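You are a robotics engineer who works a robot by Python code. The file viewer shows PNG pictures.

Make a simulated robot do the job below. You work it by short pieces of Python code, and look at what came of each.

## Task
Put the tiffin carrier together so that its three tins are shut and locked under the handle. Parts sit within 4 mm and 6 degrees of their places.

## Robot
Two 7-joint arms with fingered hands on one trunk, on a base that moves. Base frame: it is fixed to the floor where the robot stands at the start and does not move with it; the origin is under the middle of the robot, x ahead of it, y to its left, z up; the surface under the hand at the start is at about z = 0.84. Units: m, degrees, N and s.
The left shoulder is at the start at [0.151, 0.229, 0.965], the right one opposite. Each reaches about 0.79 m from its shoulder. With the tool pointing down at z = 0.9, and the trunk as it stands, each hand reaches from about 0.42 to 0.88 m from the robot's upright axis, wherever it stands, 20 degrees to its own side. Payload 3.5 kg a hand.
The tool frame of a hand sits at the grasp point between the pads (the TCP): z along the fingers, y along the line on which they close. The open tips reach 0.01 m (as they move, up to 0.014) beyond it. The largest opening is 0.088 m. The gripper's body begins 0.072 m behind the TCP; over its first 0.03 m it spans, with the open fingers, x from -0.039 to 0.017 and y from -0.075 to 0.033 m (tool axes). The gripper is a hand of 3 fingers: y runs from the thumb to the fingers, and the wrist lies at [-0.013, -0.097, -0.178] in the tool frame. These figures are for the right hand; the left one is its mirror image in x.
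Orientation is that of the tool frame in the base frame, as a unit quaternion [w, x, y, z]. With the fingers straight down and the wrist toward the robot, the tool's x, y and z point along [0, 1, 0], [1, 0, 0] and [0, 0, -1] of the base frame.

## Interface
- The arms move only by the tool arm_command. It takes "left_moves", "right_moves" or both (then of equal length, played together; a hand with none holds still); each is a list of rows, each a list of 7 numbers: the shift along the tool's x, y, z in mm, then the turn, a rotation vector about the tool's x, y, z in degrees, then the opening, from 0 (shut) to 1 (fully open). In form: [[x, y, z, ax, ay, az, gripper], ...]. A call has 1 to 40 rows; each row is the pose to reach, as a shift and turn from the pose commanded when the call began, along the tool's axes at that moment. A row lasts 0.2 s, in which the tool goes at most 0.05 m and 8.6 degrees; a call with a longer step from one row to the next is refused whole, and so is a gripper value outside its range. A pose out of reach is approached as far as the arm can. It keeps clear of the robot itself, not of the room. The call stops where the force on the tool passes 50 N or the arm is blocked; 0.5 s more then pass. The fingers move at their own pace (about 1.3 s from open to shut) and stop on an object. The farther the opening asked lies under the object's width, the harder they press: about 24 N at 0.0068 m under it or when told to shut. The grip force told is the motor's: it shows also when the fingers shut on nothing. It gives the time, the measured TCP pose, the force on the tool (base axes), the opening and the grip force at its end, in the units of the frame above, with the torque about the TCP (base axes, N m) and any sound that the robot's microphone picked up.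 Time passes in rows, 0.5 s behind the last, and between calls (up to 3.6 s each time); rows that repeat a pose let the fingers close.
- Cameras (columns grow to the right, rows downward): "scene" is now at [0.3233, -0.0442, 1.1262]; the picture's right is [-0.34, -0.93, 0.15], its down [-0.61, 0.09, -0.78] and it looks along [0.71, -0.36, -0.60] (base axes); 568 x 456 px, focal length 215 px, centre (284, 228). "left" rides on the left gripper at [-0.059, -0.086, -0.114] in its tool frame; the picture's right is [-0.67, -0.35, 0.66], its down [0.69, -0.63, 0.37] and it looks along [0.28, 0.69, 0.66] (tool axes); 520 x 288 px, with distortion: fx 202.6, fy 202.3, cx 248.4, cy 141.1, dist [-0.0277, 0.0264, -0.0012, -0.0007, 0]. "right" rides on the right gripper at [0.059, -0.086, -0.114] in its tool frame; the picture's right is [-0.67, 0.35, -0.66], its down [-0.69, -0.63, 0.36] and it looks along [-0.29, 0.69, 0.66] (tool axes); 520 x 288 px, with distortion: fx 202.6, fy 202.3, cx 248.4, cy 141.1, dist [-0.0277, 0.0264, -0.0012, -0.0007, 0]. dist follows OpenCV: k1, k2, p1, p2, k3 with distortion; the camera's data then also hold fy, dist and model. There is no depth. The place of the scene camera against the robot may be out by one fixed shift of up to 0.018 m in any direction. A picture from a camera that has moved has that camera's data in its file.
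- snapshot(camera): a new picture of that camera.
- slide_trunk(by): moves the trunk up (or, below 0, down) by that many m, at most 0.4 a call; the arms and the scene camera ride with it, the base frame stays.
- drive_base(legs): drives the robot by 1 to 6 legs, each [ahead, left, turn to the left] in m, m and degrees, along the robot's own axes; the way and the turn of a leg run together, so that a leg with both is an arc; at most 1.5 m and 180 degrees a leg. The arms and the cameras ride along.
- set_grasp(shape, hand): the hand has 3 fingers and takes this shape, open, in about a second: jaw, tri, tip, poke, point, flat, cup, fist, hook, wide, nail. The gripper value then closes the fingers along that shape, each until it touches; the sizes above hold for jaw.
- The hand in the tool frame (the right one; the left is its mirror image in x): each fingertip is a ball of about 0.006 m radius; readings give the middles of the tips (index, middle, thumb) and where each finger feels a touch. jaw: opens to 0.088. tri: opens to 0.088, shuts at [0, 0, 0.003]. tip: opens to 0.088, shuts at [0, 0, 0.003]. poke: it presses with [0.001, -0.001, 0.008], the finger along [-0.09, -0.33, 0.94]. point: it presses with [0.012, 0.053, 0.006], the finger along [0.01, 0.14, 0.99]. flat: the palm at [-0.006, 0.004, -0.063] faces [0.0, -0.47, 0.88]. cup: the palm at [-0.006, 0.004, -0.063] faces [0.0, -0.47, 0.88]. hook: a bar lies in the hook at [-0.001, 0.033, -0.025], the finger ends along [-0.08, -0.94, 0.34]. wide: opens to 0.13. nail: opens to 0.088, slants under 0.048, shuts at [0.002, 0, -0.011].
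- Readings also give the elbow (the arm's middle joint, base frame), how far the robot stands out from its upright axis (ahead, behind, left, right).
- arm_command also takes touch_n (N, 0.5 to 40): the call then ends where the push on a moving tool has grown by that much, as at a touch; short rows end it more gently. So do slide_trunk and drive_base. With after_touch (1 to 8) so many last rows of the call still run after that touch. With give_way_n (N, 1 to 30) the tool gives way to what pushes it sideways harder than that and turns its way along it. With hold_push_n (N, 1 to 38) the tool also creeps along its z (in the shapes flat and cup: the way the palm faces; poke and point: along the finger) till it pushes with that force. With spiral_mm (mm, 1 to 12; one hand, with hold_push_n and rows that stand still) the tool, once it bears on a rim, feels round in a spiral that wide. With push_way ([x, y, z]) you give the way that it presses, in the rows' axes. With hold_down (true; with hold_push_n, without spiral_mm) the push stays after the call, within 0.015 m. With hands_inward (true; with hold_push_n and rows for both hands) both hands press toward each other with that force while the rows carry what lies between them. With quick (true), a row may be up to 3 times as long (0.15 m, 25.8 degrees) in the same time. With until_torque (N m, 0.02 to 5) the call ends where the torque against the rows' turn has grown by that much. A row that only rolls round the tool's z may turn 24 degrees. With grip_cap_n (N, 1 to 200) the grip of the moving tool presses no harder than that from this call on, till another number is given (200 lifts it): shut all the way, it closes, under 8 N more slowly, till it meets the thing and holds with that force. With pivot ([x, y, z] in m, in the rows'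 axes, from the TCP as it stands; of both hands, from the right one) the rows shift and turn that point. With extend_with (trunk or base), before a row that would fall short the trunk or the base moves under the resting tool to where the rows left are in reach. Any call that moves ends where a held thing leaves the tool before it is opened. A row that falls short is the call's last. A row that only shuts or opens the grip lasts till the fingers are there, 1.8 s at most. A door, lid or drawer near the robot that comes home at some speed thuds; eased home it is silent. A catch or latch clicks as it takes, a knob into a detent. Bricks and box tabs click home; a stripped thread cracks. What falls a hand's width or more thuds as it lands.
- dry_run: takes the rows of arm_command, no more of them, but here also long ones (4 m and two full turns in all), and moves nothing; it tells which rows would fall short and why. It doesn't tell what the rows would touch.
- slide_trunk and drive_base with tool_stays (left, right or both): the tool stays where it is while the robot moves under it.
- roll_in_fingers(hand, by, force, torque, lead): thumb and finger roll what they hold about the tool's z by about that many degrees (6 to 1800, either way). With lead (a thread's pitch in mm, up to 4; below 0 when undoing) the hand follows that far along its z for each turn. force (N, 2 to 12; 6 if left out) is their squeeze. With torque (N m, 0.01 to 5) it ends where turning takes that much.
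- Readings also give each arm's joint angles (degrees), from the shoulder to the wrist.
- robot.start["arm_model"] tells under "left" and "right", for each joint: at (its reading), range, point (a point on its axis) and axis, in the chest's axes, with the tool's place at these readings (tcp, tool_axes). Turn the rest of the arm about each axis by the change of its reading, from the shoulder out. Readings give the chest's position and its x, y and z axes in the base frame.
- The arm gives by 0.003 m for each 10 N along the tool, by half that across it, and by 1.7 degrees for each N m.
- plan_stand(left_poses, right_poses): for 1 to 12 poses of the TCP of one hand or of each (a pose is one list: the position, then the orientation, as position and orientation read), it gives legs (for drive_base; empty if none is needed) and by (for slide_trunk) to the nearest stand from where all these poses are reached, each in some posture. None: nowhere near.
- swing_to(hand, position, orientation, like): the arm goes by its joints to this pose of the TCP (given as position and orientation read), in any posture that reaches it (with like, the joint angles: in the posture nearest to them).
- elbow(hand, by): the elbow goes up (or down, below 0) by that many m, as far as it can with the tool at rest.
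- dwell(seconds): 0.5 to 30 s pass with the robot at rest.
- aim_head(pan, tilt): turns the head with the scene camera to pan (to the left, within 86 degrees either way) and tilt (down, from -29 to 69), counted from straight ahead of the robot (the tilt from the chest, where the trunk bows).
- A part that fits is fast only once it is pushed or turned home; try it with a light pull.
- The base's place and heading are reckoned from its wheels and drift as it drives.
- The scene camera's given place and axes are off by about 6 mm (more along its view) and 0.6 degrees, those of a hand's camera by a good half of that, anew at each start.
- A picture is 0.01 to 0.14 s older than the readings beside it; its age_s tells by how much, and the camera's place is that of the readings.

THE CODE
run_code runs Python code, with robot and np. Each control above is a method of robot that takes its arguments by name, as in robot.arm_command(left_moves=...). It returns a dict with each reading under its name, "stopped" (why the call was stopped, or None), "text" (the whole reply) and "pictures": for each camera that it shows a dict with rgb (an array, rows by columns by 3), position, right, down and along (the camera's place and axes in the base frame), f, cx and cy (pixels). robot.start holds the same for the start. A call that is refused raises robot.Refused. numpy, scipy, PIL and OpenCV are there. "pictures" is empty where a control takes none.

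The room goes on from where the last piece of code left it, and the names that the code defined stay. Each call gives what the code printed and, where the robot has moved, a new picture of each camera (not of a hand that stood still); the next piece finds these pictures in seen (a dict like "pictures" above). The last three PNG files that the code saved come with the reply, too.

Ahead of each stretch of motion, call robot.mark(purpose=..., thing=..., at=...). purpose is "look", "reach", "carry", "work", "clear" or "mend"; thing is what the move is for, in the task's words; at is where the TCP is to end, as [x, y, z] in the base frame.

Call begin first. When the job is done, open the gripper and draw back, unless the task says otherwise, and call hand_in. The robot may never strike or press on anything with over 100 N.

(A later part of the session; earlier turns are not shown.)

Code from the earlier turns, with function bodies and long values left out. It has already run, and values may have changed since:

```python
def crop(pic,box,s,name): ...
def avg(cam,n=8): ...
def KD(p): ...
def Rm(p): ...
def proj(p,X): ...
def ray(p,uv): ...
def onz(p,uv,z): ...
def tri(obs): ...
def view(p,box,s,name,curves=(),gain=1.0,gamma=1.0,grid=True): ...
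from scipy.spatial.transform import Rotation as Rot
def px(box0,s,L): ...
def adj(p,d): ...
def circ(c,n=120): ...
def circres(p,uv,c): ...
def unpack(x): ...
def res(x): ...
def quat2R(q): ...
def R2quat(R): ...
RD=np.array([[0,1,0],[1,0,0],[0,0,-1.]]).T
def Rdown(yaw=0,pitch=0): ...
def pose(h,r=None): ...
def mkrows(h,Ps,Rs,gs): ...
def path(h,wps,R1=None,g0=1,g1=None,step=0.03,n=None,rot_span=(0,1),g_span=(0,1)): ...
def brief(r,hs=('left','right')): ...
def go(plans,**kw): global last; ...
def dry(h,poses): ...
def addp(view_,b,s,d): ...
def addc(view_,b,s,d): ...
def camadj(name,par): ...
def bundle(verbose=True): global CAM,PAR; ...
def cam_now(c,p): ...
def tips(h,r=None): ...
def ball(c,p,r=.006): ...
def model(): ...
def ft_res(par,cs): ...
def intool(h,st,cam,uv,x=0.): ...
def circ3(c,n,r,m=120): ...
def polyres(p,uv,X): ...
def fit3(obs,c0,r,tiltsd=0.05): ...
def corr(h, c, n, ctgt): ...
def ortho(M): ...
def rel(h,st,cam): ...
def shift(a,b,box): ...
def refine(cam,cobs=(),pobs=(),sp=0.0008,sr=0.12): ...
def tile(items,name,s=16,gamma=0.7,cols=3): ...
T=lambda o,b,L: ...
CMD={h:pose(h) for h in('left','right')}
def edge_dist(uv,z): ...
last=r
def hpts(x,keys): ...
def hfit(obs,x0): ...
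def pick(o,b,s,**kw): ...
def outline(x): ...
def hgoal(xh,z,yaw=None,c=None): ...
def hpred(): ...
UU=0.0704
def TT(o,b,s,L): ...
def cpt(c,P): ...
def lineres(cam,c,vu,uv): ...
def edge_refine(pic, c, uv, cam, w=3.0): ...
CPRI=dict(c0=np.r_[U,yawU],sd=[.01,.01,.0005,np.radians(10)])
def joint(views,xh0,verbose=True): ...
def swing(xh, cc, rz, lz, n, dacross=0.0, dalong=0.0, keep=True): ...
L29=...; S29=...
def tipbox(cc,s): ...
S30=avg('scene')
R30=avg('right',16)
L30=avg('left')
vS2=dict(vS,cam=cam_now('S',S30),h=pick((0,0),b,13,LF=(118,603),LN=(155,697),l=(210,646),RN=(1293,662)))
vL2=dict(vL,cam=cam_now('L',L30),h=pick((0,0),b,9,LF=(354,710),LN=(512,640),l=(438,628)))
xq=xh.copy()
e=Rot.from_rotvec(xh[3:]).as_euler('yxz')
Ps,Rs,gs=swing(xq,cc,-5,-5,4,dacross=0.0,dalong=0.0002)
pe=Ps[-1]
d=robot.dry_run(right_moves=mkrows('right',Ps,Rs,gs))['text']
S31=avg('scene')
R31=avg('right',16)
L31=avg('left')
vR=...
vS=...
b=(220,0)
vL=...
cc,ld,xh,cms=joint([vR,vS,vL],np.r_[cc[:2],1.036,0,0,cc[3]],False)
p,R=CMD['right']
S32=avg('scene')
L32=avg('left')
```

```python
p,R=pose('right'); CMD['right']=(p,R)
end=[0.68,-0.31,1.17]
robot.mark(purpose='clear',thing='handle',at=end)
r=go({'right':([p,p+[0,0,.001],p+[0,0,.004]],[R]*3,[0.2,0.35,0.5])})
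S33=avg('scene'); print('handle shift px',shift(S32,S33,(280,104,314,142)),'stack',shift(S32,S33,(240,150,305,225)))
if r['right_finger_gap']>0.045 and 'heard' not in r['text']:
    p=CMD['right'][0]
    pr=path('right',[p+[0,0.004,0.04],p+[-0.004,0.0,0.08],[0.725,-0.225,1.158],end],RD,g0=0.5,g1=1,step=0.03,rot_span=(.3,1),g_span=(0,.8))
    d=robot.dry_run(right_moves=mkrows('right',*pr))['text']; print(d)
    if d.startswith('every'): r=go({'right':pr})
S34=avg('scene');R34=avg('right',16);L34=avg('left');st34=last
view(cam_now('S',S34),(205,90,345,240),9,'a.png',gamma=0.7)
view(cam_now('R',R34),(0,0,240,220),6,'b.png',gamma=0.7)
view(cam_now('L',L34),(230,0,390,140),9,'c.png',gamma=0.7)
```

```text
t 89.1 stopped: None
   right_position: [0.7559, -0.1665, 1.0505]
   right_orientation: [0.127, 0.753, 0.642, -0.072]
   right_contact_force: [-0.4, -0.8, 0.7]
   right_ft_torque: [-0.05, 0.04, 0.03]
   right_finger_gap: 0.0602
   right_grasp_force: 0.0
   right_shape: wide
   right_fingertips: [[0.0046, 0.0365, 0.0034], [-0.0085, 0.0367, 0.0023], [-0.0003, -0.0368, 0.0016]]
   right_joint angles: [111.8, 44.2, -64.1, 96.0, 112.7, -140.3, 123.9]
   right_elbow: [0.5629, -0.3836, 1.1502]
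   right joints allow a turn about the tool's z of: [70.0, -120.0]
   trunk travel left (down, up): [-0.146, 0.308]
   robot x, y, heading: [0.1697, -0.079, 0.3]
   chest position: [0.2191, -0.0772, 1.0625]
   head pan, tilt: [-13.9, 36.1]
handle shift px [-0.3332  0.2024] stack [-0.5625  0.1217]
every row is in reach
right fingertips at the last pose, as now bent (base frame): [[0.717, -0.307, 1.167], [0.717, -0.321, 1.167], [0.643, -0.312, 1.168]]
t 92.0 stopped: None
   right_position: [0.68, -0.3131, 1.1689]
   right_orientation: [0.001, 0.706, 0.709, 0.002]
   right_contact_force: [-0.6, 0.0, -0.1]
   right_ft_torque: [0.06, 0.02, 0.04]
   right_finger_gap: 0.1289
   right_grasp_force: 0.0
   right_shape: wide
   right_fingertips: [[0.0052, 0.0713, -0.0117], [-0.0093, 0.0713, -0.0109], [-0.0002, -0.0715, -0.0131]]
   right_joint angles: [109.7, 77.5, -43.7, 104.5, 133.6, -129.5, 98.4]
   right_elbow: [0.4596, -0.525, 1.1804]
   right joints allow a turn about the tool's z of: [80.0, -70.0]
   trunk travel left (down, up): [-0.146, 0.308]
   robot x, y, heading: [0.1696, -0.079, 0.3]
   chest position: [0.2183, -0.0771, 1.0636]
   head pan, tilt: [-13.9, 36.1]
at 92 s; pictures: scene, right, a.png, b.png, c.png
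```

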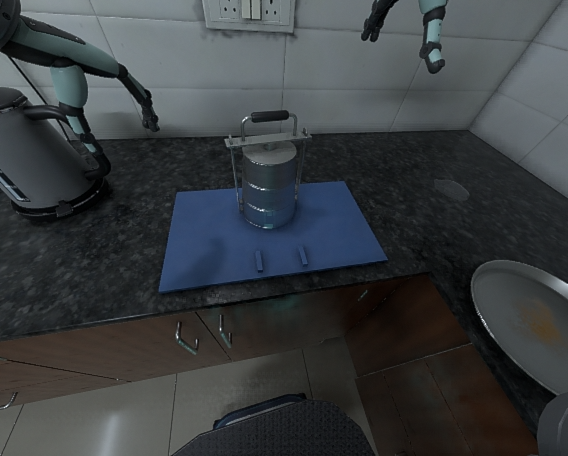

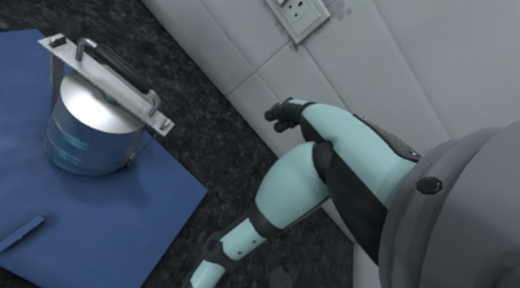

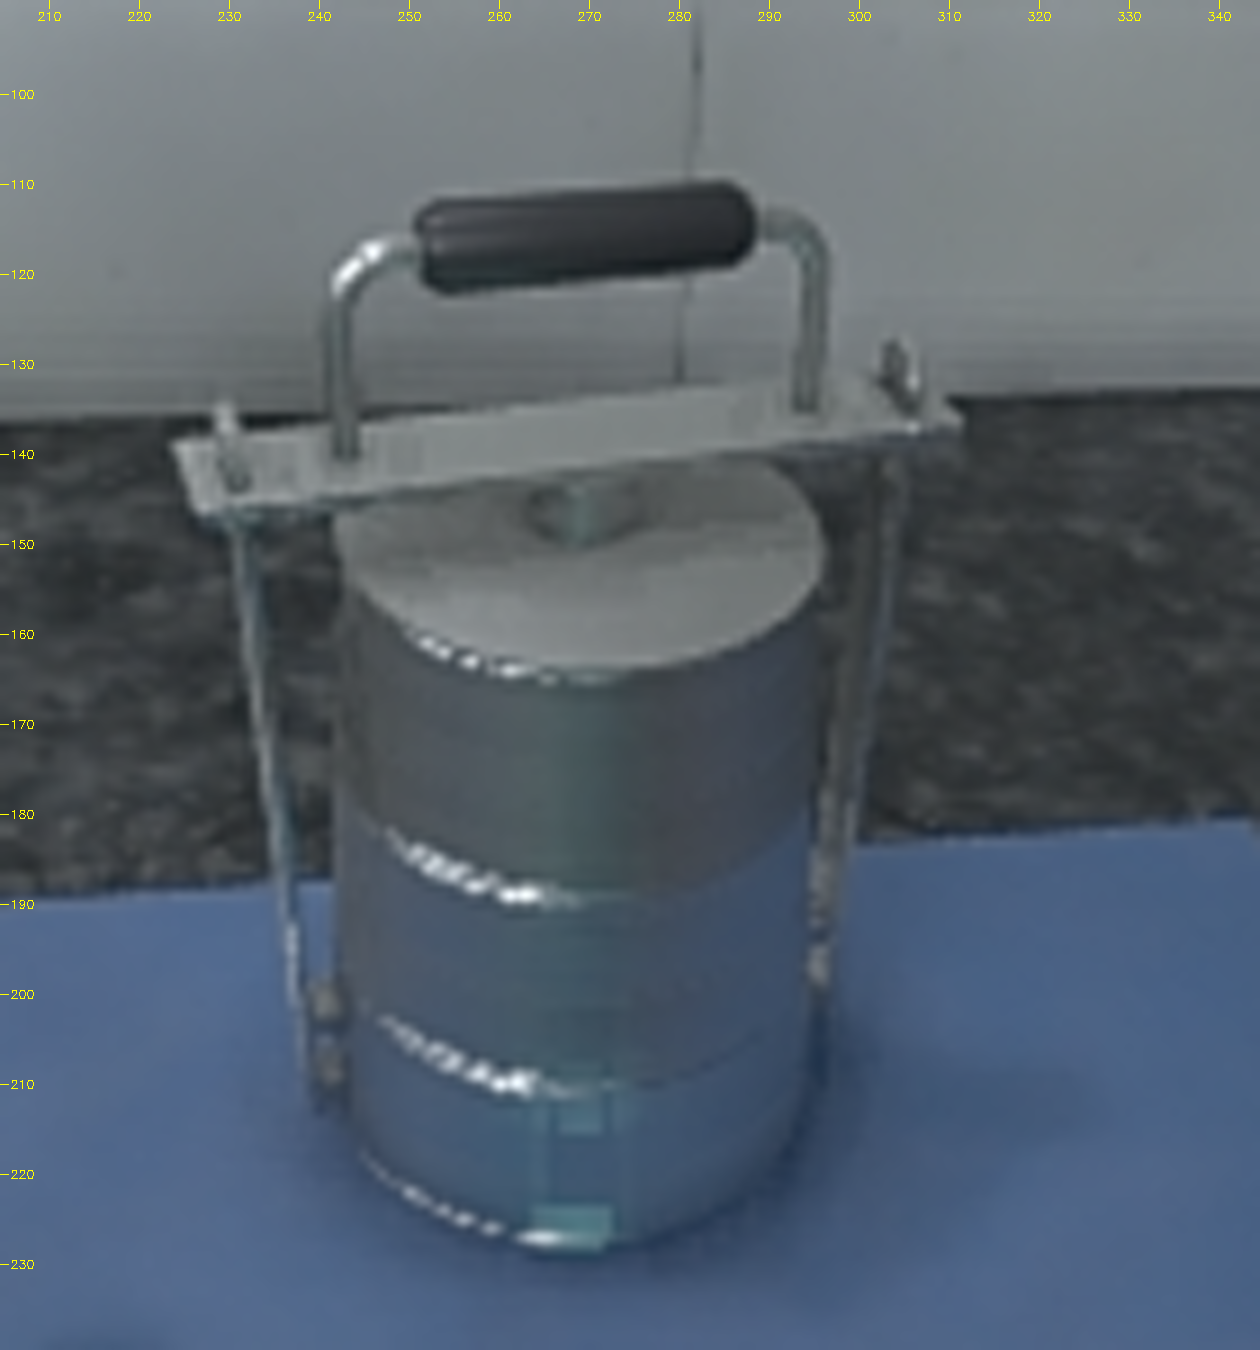

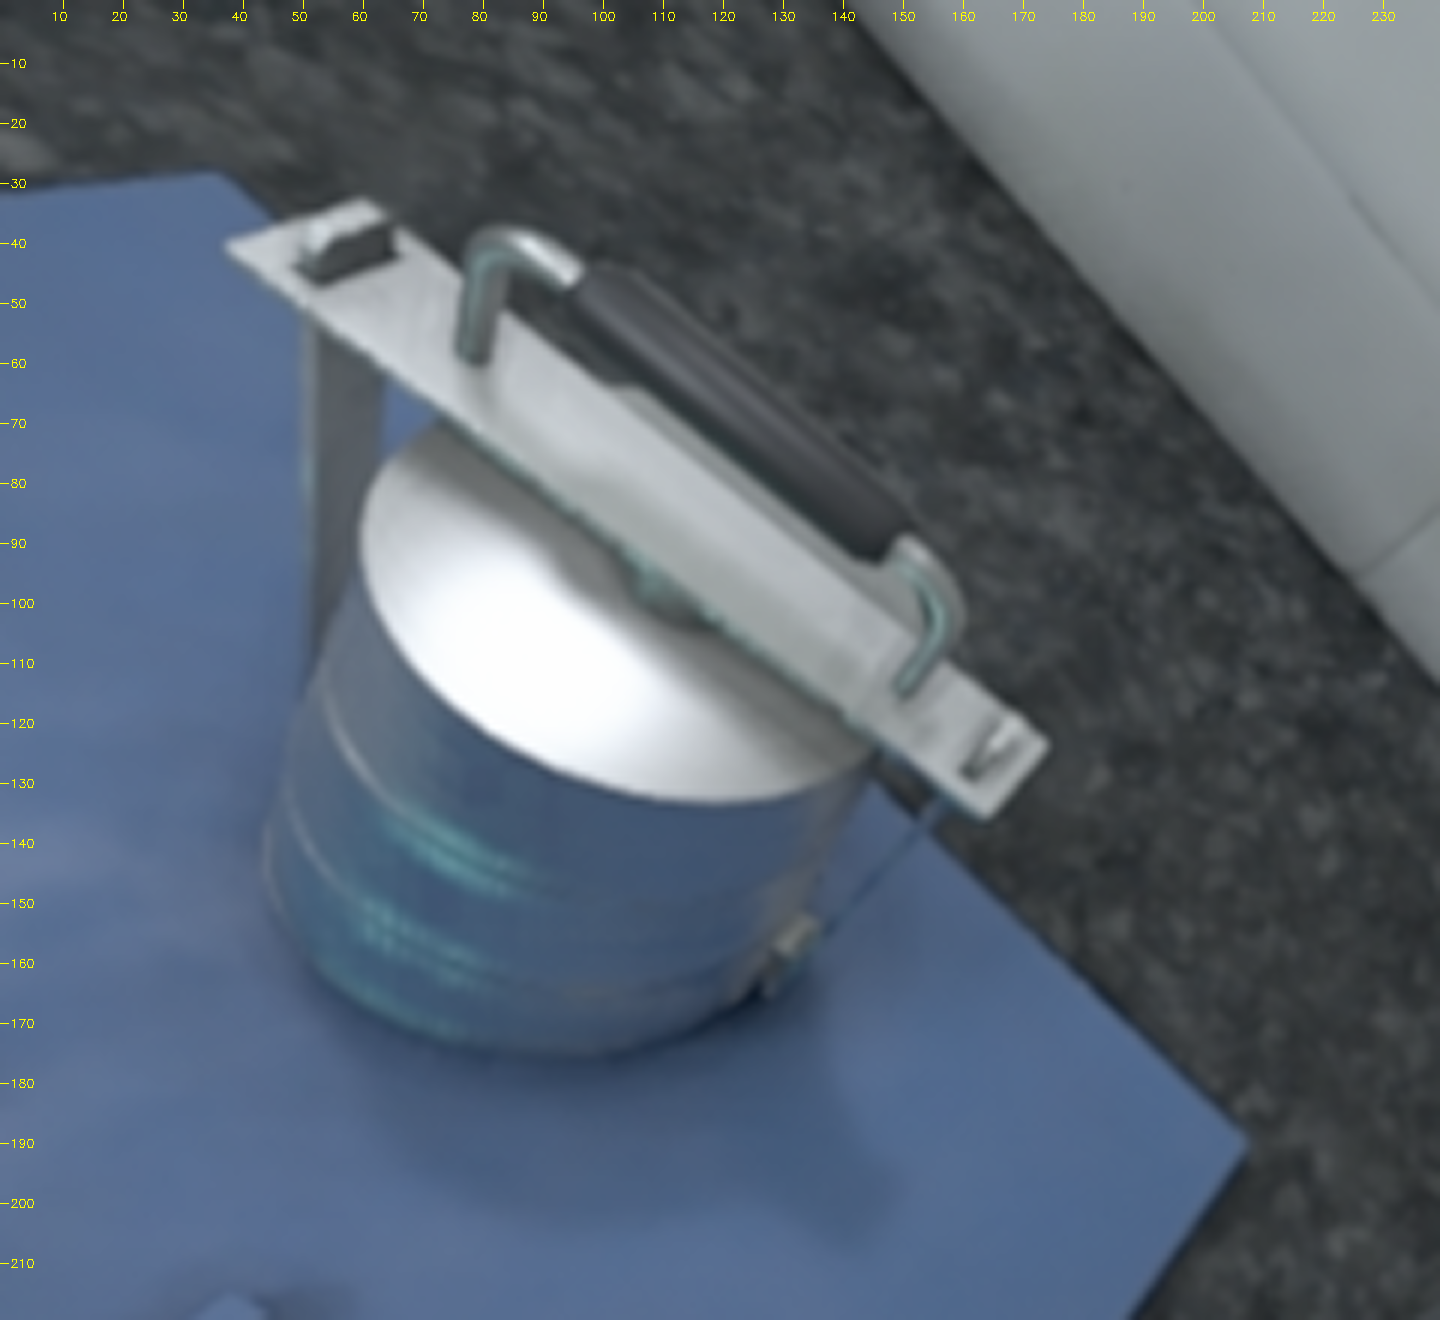

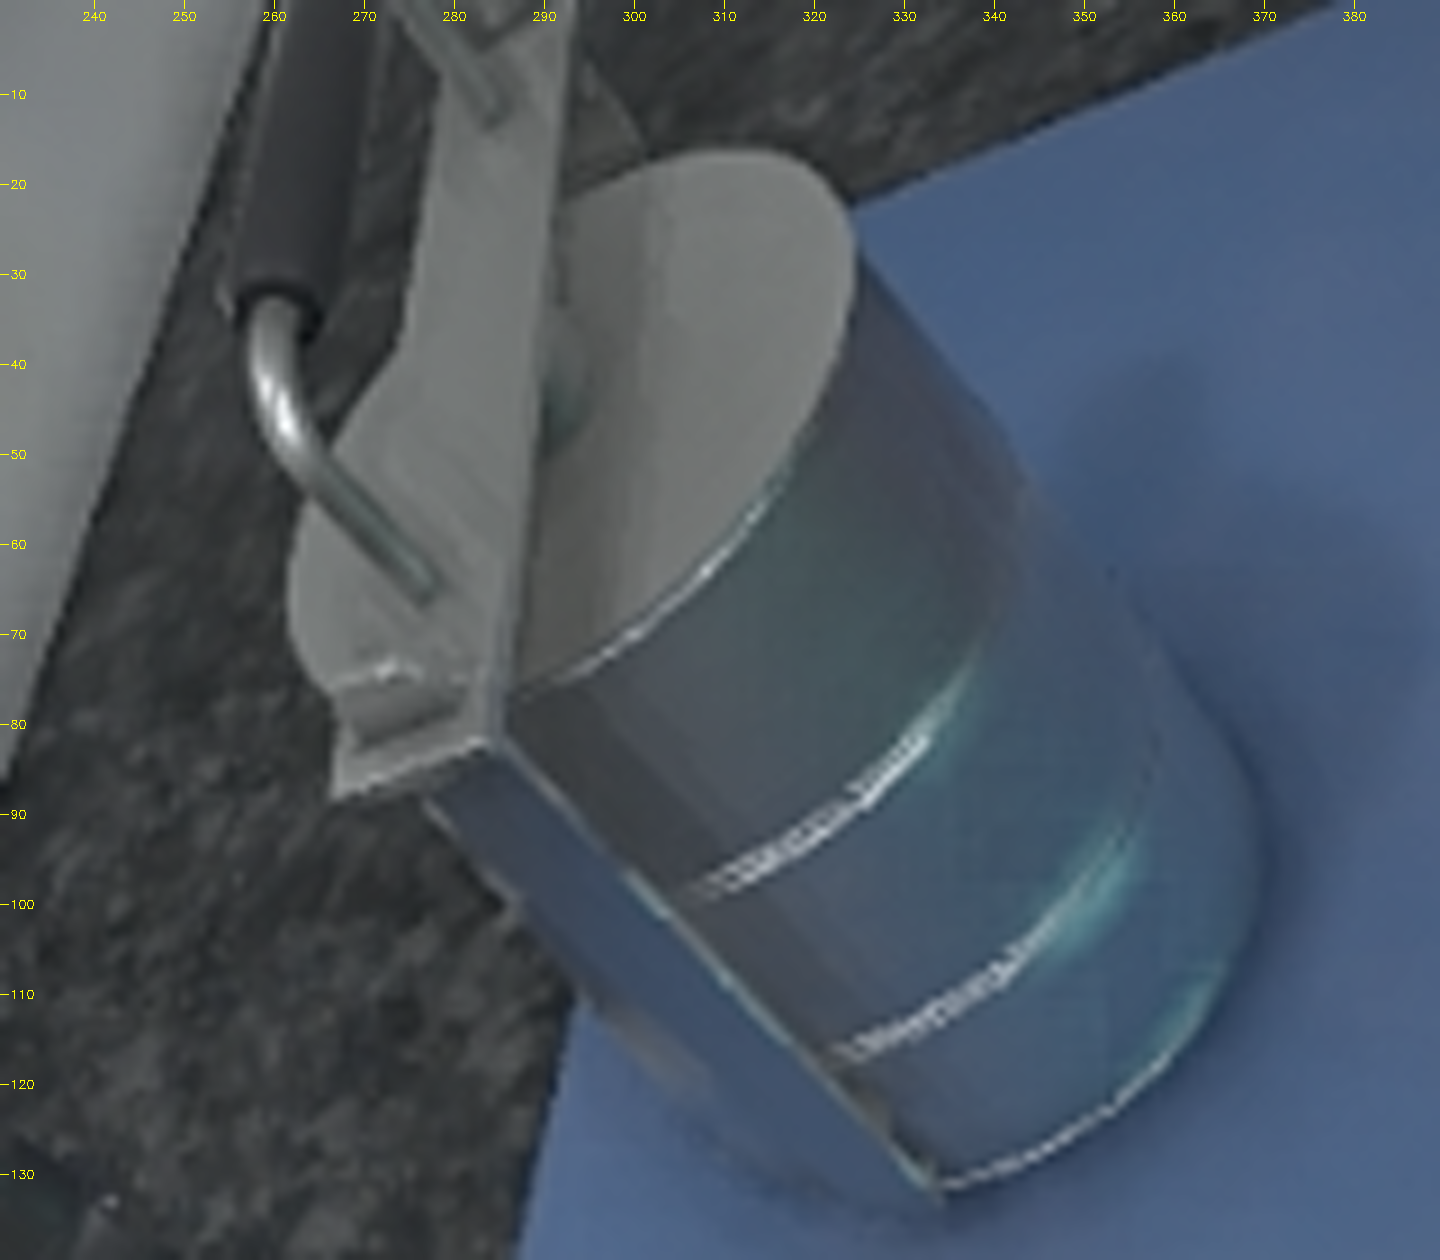

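```python
b=(0,0)
vR=dict(cam=cam_now('R',R34),lines=[((-.008,UU),px(b,6,[(308,350),(310,560)]),.6),((.008,UU-.0012),px(b,6,[(386,400)]),.6),((-.004,-UU),px(b,6,[(920,828),(850,915)]),.6)],
 lid=px(b,6,[(430,432),(378,478),(360,545),(385,630),(460,715),(580,780),(715,803),(810,790),(865,760)]),
 h=pick((0,0),b,6,LF=(366,195),LN=(222,246),RN=(988,821),RF=(1052,745)))
b=(205,90)
vS=dict(cam=cam_now('S',S34),lines=[((0,UU),px(b,9,[(245,560),(262,720)]),.5),((-.008,-UU-.0012),px(b,9,[(902,520),(880,670)]),.5)],
 lid=px(b,9,[(336,535),(355,580),(420,632),(510,662),(610,670),(720,648),(800,598),(826,545),(795,482)]),
 h=pick((0,0),b,9,LF=(169,440),LN=(196,512),RN=(965,423)))
b=(230,0)
vL=dict(cam=cam_now('L',L34),cp=[((0,UU,0),px(b,9,[(368,675)])[0],.6)],lines=[((-.008,UU),px(b,9,[(540,780),(640,885)]),.5)],
 lid=px(b,9,[(286,600),(303,510),(305,668),(360,390),(620,178),(735,148),(822,176),(856,265),(830,385),(755,510),(660,612),(545,686)]),
 h=pick((0,0),b,9,LF=(330,797),LN=(488,732)))
CPRI.update(c0=cc.copy(),sd=[.003,.003,.0005,np.radians(2)])
cc,ld,xh,cms=joint([vR,vS,vL],xh,False)
cur=[outline(xh),circ(ld)]+[(circ([cc[0],cc[1],z,r_],60),(0,255,0)) for z,r_ in((.9603,.0543),(.9074,.0593),(.854,.063))]
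view(cms[1],(205,90,345,240),9,'a.png',cur,gamma=0.7);view(cms[2],(230,0,390,140),9,'c.png',cur,gamma=0.7)
```

```text
cost 14.4 87 carrier [ 0.7523 -0.1722  1.0472] 5.238840680236037 lid [ 0.7522 -0.1725  1.0147  0.0513]
handle [ 0.7524 -0.1725  1.0363] pitch,roll,yaw (about u, v, z) [-0.2652  0.5981  5.497 ] sd [0.4218 1.0588 0.3707]
slot - tip (mm: across, along, up) L,R [ -0.29  -0.43 -10.15   0.35  -0.22 -11.62] sd [0.42 0.31 0.65 1.51 0.31 1.2 ]
at 92 s; pictures: a.png, c.png
```

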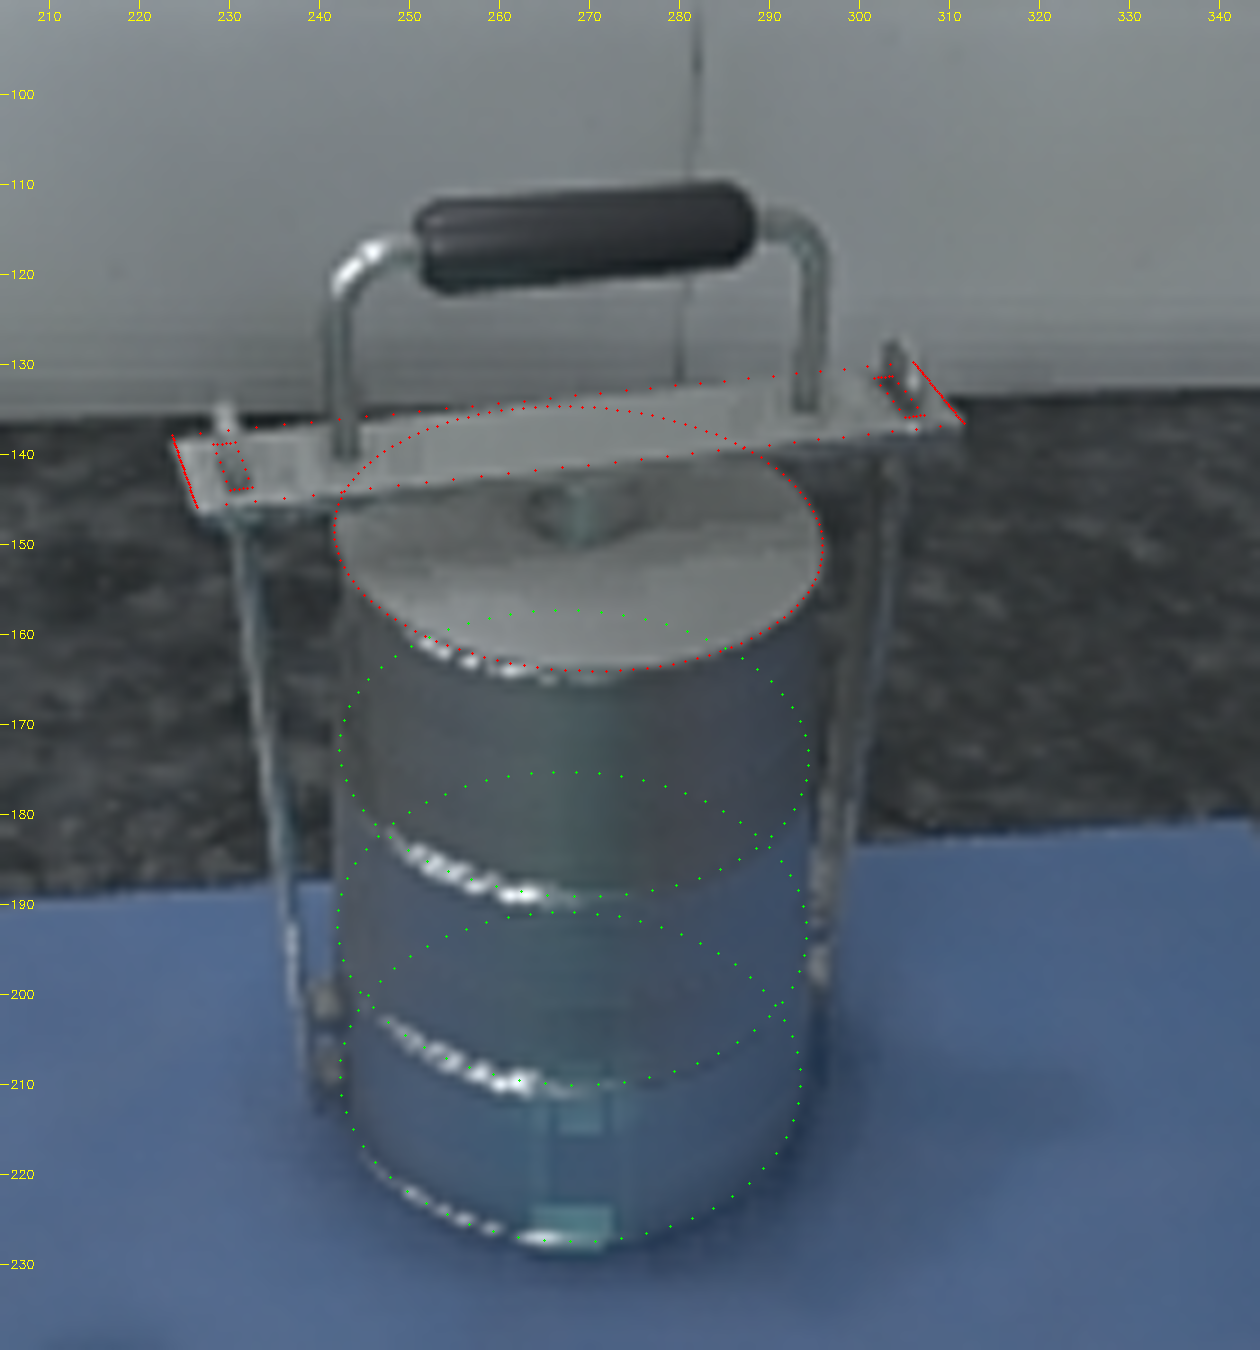

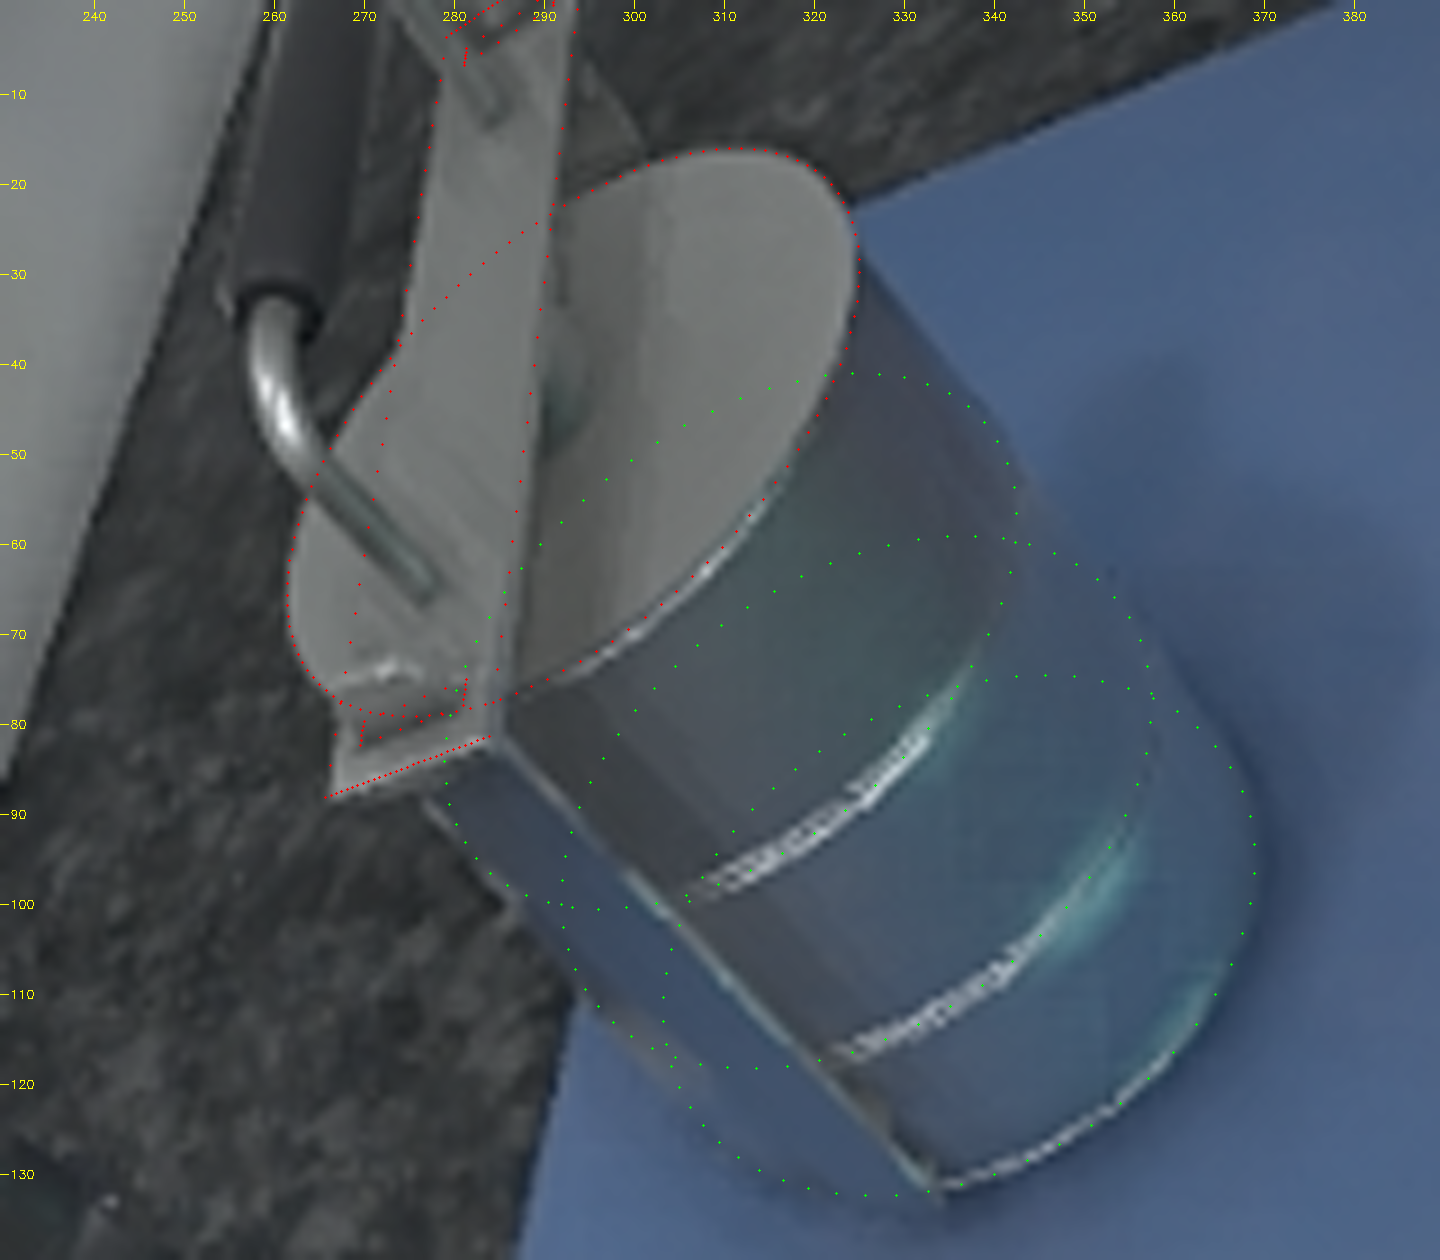

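Request:
hand_in()

```text
Handed in.
```

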